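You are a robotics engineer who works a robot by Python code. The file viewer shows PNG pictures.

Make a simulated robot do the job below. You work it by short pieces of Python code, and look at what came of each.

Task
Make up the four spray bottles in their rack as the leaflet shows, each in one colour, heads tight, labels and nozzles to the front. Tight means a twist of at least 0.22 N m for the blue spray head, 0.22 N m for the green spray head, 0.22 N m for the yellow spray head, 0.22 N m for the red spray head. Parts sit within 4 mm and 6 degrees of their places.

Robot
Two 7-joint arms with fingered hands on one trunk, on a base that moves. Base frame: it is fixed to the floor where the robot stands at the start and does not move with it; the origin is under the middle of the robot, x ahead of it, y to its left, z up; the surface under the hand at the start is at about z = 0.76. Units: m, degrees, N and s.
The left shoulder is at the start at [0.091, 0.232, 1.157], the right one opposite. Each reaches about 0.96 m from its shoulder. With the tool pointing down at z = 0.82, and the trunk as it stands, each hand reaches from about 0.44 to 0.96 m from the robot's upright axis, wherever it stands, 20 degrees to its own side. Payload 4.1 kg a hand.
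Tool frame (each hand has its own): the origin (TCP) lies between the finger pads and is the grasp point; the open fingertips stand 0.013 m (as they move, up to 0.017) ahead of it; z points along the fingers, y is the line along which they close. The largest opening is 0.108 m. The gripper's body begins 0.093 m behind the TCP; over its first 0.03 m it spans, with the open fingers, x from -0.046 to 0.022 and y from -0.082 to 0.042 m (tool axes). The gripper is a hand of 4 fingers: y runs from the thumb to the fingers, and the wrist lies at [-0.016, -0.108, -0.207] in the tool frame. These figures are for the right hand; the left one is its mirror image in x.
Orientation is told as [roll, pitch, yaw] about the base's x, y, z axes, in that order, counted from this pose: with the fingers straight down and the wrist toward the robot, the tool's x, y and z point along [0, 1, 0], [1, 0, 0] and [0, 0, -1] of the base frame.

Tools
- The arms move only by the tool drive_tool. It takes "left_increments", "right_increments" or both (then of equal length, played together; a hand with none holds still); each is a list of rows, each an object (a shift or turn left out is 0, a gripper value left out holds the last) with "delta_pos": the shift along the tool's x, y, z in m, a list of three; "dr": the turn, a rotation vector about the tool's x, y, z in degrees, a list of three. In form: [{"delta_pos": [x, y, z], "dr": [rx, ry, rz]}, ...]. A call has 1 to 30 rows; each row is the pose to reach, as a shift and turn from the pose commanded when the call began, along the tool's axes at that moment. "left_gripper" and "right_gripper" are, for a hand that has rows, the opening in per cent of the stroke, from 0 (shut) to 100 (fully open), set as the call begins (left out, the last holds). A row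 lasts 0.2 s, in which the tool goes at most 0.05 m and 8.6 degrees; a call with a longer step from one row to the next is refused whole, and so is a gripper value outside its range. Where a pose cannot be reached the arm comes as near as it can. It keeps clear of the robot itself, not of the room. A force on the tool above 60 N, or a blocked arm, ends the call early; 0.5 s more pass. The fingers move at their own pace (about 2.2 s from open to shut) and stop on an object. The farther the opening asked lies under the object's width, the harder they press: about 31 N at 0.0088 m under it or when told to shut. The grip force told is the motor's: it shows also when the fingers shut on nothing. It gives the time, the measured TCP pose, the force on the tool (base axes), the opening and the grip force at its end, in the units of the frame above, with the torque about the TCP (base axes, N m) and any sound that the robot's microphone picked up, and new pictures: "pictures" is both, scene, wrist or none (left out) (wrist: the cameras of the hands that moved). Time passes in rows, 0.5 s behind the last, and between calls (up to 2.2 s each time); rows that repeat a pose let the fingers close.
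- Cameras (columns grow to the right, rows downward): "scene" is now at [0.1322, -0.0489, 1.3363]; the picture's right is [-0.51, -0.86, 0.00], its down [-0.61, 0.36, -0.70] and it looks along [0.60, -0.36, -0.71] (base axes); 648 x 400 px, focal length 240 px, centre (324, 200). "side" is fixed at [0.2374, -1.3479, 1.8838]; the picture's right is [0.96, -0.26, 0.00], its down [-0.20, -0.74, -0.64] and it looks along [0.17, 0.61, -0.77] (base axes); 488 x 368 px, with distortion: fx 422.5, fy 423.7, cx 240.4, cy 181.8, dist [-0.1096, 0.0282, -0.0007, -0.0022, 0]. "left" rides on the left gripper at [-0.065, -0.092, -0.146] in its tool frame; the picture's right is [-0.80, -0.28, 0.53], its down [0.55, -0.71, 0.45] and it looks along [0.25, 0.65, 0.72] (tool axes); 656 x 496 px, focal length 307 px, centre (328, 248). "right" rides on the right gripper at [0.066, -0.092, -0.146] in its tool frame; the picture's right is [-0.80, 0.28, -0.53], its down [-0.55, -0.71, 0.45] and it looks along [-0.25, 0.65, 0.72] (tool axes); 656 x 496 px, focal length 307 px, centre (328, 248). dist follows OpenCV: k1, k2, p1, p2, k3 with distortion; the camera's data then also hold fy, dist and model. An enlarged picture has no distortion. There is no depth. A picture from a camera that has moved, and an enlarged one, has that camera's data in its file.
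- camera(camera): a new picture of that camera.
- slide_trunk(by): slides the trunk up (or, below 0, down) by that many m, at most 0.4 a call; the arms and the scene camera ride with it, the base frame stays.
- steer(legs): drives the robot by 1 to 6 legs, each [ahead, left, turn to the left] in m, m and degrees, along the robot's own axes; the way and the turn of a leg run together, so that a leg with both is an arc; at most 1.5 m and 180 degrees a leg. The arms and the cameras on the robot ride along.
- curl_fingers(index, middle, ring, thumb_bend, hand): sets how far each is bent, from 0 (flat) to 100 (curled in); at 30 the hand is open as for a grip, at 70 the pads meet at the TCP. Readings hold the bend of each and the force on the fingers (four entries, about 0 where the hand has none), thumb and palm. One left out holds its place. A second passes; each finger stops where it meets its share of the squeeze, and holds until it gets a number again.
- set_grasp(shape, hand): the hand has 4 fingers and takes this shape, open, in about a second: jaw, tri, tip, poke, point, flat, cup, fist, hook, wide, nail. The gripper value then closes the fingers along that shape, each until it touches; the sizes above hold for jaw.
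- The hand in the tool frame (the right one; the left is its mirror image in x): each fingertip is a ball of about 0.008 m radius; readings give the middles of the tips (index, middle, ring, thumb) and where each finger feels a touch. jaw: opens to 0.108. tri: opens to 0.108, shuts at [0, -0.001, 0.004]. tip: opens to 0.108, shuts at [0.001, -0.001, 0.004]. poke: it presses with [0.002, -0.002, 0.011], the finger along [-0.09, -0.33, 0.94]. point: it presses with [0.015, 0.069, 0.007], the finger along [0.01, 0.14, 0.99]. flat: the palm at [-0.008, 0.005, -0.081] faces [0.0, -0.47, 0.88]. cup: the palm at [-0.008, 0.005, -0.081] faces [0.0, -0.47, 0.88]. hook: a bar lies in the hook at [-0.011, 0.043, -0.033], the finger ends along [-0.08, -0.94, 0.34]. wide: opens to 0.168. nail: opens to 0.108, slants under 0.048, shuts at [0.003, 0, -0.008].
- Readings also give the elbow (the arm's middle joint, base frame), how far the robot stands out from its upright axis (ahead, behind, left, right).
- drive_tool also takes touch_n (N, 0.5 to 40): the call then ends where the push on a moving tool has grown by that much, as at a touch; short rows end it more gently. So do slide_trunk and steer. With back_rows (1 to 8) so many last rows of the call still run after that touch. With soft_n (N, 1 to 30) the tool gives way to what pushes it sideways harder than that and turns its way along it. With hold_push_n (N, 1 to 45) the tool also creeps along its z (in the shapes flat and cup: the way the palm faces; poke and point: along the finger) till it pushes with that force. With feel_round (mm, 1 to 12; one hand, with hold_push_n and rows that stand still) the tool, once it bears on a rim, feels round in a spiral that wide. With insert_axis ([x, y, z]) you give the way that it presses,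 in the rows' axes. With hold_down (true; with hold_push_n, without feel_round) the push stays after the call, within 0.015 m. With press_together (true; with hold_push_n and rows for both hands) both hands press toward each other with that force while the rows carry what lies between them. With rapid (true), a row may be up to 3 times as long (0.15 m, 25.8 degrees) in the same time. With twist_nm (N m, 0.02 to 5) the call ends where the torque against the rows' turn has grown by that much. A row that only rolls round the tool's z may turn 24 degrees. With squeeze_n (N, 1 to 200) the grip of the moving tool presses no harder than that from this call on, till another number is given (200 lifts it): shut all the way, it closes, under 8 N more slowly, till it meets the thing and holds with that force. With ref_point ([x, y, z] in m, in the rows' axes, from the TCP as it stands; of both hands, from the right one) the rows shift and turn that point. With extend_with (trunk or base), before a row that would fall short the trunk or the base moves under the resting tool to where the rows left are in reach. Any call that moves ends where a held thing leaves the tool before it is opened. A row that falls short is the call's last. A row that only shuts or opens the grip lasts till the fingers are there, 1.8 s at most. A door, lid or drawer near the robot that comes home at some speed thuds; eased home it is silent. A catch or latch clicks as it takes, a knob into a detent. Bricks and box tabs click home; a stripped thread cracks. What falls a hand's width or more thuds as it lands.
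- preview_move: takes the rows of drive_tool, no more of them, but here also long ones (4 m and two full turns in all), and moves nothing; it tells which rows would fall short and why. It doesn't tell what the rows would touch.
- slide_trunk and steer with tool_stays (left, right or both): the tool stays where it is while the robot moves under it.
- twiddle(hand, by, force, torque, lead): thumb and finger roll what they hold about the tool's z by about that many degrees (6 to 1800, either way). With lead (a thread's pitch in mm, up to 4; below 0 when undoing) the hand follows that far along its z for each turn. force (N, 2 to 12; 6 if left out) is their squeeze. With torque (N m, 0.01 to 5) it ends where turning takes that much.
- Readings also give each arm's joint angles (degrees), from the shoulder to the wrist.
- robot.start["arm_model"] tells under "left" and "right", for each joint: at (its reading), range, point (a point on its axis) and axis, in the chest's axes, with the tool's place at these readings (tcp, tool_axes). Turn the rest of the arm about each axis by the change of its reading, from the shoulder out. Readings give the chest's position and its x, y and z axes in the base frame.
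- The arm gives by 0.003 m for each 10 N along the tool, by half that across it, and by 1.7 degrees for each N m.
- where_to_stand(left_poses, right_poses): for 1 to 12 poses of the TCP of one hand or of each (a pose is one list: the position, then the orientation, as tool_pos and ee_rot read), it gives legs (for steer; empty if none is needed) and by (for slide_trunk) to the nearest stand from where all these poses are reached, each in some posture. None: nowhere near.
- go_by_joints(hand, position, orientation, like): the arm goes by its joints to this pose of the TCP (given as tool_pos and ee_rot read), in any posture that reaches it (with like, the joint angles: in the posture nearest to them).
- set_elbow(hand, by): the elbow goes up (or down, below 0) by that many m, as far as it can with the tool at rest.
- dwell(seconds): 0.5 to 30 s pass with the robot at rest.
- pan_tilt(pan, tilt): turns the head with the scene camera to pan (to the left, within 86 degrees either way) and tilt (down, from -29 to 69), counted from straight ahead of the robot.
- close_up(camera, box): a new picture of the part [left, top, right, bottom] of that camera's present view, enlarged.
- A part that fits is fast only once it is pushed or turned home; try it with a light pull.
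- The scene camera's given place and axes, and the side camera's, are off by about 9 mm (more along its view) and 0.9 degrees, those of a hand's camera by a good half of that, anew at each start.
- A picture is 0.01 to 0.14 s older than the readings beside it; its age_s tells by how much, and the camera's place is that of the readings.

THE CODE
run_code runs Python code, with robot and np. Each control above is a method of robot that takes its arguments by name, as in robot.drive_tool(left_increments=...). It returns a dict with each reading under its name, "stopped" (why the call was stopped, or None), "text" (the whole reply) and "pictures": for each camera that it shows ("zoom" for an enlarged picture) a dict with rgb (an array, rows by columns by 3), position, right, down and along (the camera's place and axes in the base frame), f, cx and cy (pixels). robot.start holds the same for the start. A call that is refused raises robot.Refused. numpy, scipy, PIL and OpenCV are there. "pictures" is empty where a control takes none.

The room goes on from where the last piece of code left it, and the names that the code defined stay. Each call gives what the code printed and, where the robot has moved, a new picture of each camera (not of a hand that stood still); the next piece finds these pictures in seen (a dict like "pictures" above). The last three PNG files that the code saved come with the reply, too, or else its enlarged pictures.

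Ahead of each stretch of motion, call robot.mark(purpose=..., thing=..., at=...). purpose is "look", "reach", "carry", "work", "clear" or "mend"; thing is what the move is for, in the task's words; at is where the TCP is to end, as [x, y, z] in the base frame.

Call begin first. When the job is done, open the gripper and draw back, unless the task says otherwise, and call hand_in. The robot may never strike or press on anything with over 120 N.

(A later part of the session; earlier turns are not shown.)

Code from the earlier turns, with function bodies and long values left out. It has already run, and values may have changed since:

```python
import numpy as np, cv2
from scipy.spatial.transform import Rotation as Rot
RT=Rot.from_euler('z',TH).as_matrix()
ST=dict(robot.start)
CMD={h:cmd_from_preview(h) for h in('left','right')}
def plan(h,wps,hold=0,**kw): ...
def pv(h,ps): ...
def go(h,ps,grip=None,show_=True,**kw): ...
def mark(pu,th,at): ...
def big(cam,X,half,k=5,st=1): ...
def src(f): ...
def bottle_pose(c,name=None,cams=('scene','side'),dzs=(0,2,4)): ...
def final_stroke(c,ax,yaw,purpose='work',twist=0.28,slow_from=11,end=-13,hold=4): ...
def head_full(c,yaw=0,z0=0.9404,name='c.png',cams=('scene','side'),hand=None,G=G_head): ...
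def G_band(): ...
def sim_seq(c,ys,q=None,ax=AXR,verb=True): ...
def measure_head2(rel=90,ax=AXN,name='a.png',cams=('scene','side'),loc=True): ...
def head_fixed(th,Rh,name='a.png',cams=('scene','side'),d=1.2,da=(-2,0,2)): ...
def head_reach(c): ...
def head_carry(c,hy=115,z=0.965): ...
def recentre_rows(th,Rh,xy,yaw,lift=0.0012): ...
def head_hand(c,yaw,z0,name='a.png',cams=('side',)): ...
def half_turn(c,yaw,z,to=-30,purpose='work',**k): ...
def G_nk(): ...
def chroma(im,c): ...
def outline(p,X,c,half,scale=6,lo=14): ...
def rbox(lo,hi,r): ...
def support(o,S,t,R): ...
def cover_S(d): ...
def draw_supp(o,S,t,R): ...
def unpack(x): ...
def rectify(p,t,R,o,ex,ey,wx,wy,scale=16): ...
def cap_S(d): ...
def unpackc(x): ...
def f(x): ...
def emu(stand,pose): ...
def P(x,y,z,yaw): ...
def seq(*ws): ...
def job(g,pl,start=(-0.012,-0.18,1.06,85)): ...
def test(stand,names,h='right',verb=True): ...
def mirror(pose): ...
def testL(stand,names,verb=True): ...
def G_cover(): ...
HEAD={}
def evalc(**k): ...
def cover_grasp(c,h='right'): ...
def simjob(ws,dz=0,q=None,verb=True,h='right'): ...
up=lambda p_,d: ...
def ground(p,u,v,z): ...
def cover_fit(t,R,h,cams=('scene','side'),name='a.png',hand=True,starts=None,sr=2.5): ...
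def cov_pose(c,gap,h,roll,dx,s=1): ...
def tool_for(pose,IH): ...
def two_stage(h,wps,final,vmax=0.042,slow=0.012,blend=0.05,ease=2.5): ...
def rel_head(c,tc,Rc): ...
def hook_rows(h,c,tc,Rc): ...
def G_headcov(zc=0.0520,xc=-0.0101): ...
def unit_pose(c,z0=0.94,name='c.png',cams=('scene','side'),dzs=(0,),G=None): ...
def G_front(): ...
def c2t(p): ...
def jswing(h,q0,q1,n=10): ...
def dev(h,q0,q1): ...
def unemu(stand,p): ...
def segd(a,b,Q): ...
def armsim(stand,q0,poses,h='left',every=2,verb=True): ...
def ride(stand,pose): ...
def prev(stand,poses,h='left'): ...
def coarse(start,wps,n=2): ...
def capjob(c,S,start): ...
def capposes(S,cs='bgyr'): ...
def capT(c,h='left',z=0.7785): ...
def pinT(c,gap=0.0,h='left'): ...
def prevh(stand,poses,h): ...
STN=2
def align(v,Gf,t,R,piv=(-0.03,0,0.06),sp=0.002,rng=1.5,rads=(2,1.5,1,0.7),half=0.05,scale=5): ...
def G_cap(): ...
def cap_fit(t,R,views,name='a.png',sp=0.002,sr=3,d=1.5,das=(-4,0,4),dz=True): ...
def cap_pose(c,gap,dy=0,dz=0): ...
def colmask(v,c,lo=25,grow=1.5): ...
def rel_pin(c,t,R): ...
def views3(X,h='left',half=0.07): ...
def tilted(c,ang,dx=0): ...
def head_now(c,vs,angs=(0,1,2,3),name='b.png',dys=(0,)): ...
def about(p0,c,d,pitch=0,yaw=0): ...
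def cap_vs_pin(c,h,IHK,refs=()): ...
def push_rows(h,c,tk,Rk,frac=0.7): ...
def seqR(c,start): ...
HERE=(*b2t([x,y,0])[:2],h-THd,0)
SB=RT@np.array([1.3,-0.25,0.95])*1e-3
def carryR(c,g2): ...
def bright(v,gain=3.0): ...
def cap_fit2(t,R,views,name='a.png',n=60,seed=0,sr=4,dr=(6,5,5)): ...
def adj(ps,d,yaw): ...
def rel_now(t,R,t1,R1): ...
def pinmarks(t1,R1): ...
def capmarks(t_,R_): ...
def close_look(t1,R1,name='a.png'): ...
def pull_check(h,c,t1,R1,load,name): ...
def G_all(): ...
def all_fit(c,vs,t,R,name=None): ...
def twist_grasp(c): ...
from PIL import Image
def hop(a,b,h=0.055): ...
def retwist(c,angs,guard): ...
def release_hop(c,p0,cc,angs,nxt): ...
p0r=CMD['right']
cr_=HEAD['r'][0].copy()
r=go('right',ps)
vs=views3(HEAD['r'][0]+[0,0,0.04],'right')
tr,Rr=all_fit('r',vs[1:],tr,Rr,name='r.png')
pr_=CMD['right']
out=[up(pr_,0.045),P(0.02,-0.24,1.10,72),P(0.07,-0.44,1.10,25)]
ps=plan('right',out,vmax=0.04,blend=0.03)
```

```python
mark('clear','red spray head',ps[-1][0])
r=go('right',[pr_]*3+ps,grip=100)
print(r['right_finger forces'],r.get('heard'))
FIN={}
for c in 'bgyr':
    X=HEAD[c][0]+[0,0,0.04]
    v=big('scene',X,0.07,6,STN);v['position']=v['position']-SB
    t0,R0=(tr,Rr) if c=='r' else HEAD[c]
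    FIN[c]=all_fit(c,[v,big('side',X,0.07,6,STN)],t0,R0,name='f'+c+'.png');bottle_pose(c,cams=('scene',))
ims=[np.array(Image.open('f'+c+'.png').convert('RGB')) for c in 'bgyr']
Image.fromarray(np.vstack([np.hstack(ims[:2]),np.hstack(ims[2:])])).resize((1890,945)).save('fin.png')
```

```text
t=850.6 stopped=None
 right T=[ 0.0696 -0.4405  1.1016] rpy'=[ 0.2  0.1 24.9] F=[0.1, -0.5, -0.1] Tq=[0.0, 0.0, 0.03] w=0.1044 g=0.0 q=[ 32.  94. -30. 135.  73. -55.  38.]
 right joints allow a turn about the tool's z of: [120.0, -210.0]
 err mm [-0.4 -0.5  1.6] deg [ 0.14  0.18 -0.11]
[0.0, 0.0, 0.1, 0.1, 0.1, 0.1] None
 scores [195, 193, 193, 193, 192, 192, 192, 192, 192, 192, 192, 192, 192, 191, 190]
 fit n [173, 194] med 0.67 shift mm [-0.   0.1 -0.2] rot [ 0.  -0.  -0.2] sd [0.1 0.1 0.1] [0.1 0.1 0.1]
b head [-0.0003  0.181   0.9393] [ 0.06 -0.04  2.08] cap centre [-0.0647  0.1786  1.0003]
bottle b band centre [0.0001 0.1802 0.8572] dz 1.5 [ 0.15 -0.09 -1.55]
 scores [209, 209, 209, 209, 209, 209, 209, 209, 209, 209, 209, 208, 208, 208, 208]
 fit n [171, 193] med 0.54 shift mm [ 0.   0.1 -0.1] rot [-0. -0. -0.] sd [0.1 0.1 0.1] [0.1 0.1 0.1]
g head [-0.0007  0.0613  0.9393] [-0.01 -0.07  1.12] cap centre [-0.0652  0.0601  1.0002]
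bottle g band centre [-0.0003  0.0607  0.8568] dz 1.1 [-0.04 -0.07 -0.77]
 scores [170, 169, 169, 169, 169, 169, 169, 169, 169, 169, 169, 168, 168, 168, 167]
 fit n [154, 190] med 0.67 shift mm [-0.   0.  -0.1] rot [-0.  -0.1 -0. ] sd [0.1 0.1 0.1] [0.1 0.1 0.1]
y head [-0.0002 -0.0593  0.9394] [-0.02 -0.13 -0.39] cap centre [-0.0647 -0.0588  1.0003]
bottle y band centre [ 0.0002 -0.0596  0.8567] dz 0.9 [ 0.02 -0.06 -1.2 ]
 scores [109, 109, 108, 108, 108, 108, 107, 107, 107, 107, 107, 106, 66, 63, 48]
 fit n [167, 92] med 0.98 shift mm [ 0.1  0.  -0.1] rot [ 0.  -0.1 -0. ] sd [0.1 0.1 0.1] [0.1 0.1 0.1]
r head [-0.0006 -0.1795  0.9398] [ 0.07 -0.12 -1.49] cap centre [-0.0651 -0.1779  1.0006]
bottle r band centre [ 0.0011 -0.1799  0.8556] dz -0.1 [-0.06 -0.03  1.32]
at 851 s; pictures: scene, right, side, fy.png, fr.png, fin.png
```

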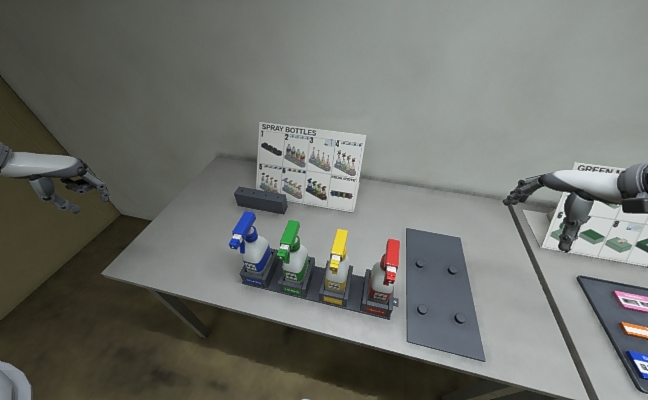

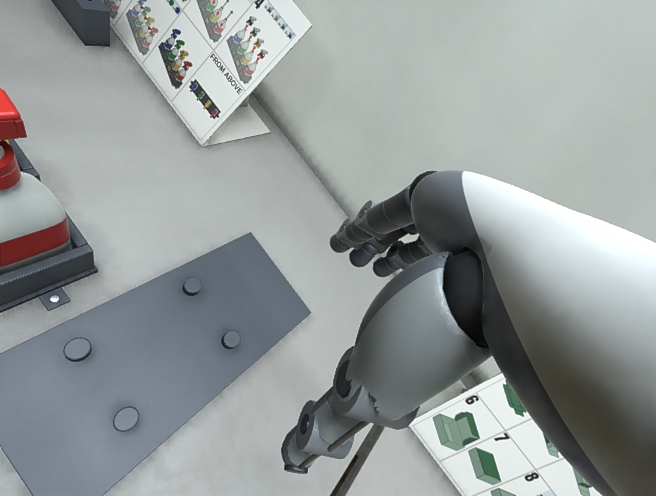

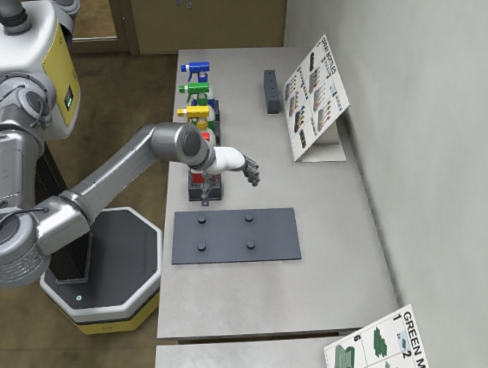

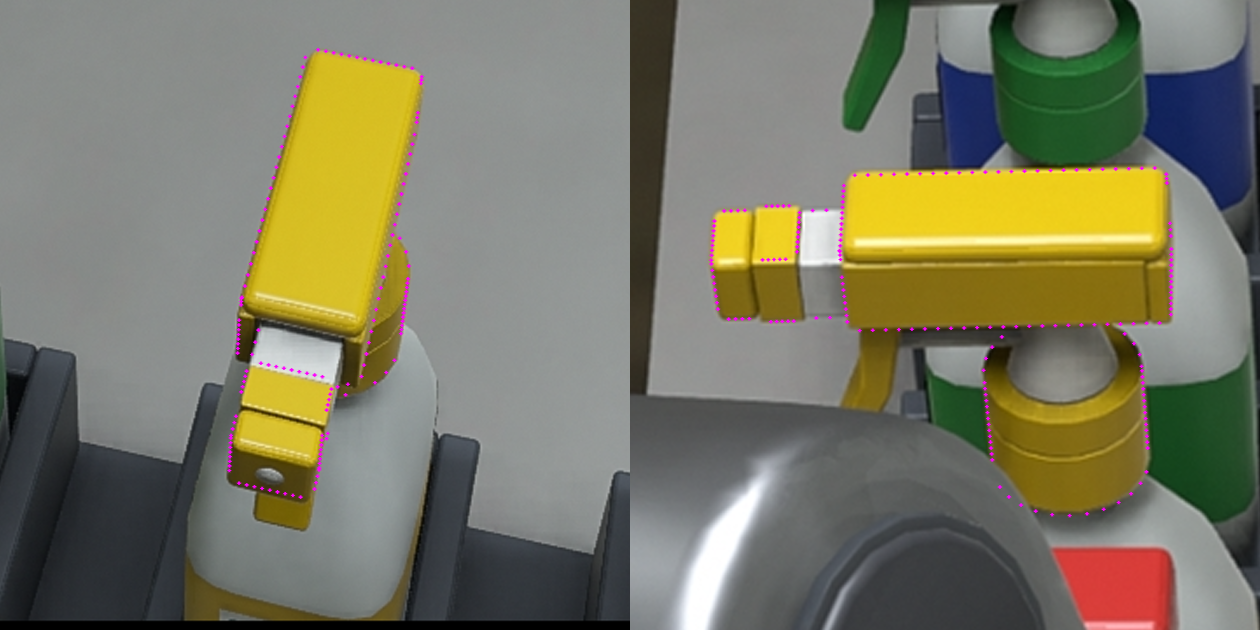

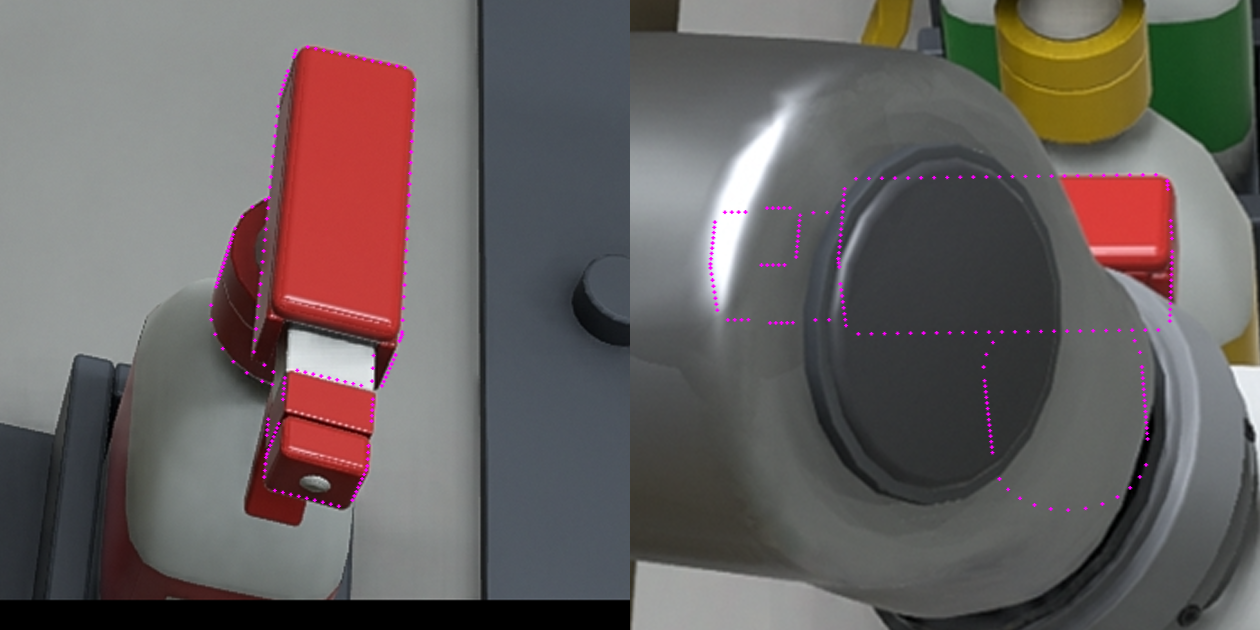

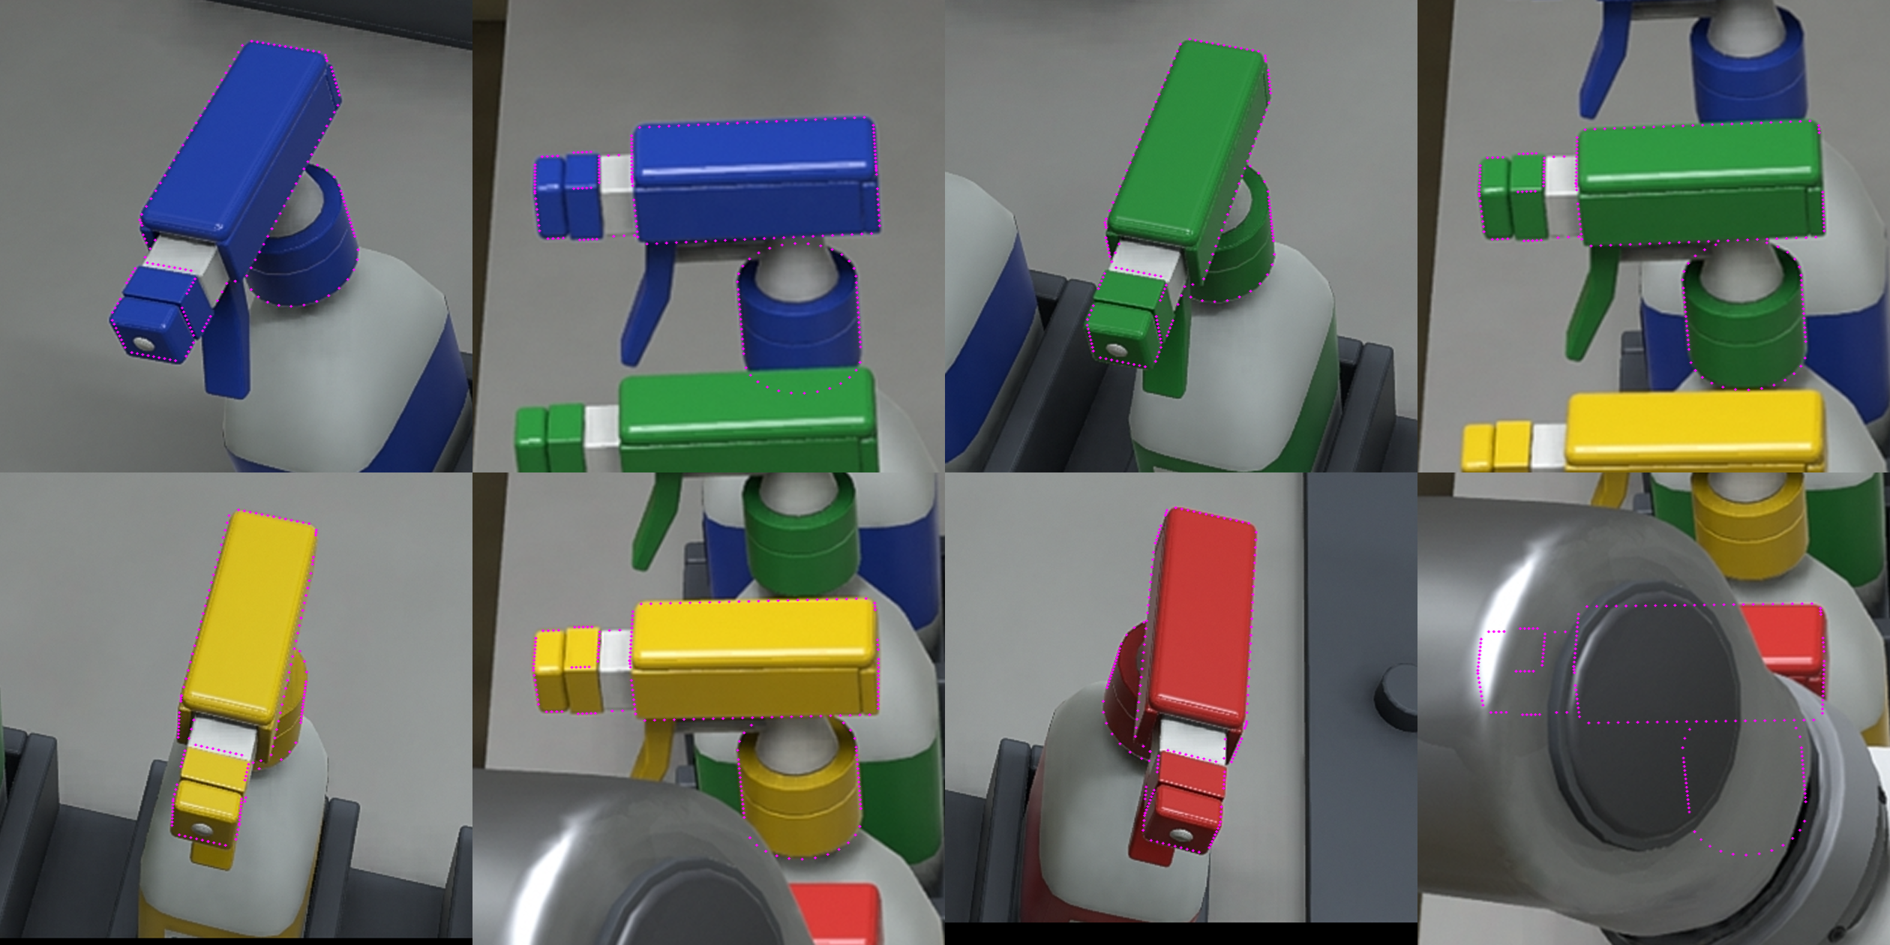

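```python
a=robot.close_up(camera='scene',box=[215,195,415,330]);Image.fromarray(a['pictures']['zoom']['rgb']).resize((1300,878),Image.LANCZOS).save('a.png')
b=robot.close_up(camera='scene',box=[250,115,375,218]);Image.fromarray(b['pictures']['zoom']['rgb']).resize((1250,1030),Image.LANCZOS).save('b.png')
c_=robot.close_up(camera='scene',box=[300,170,362,215]);Image.fromarray(c_['pictures']['zoom']['rgb']).resize((1000,726),Image.LANCZOS).save('c.png')
```

```text
at 851 s; pictures: a.png, b.png, c.png
```

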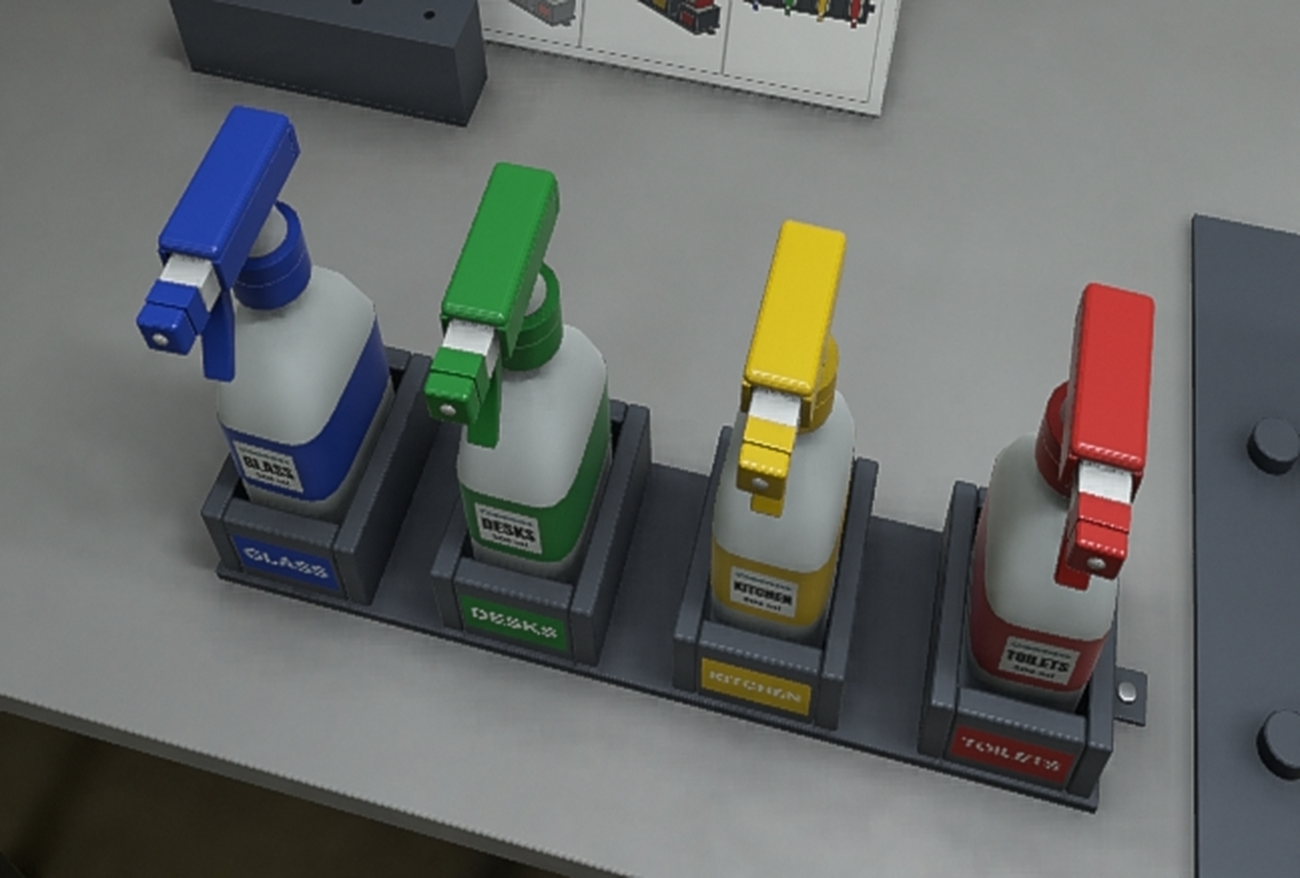

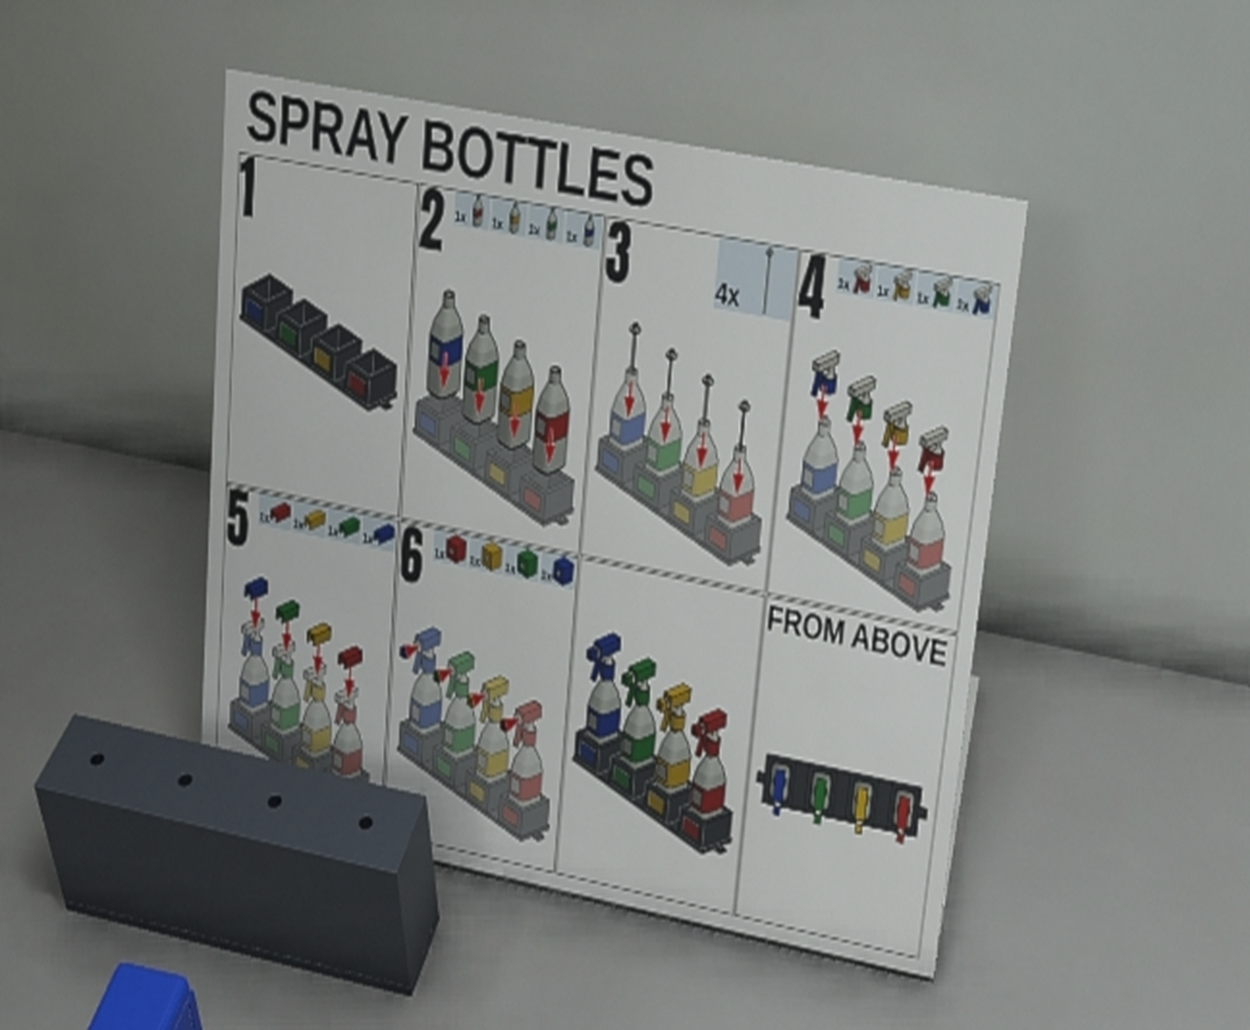

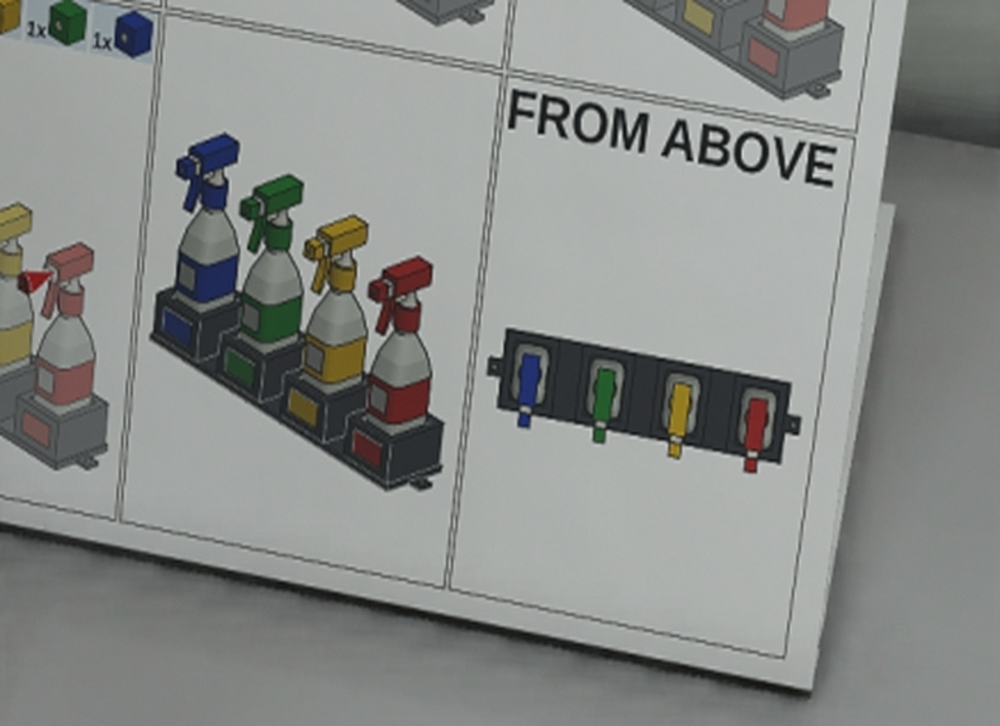

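Request:
hand_in()

```text
Handed in.
```

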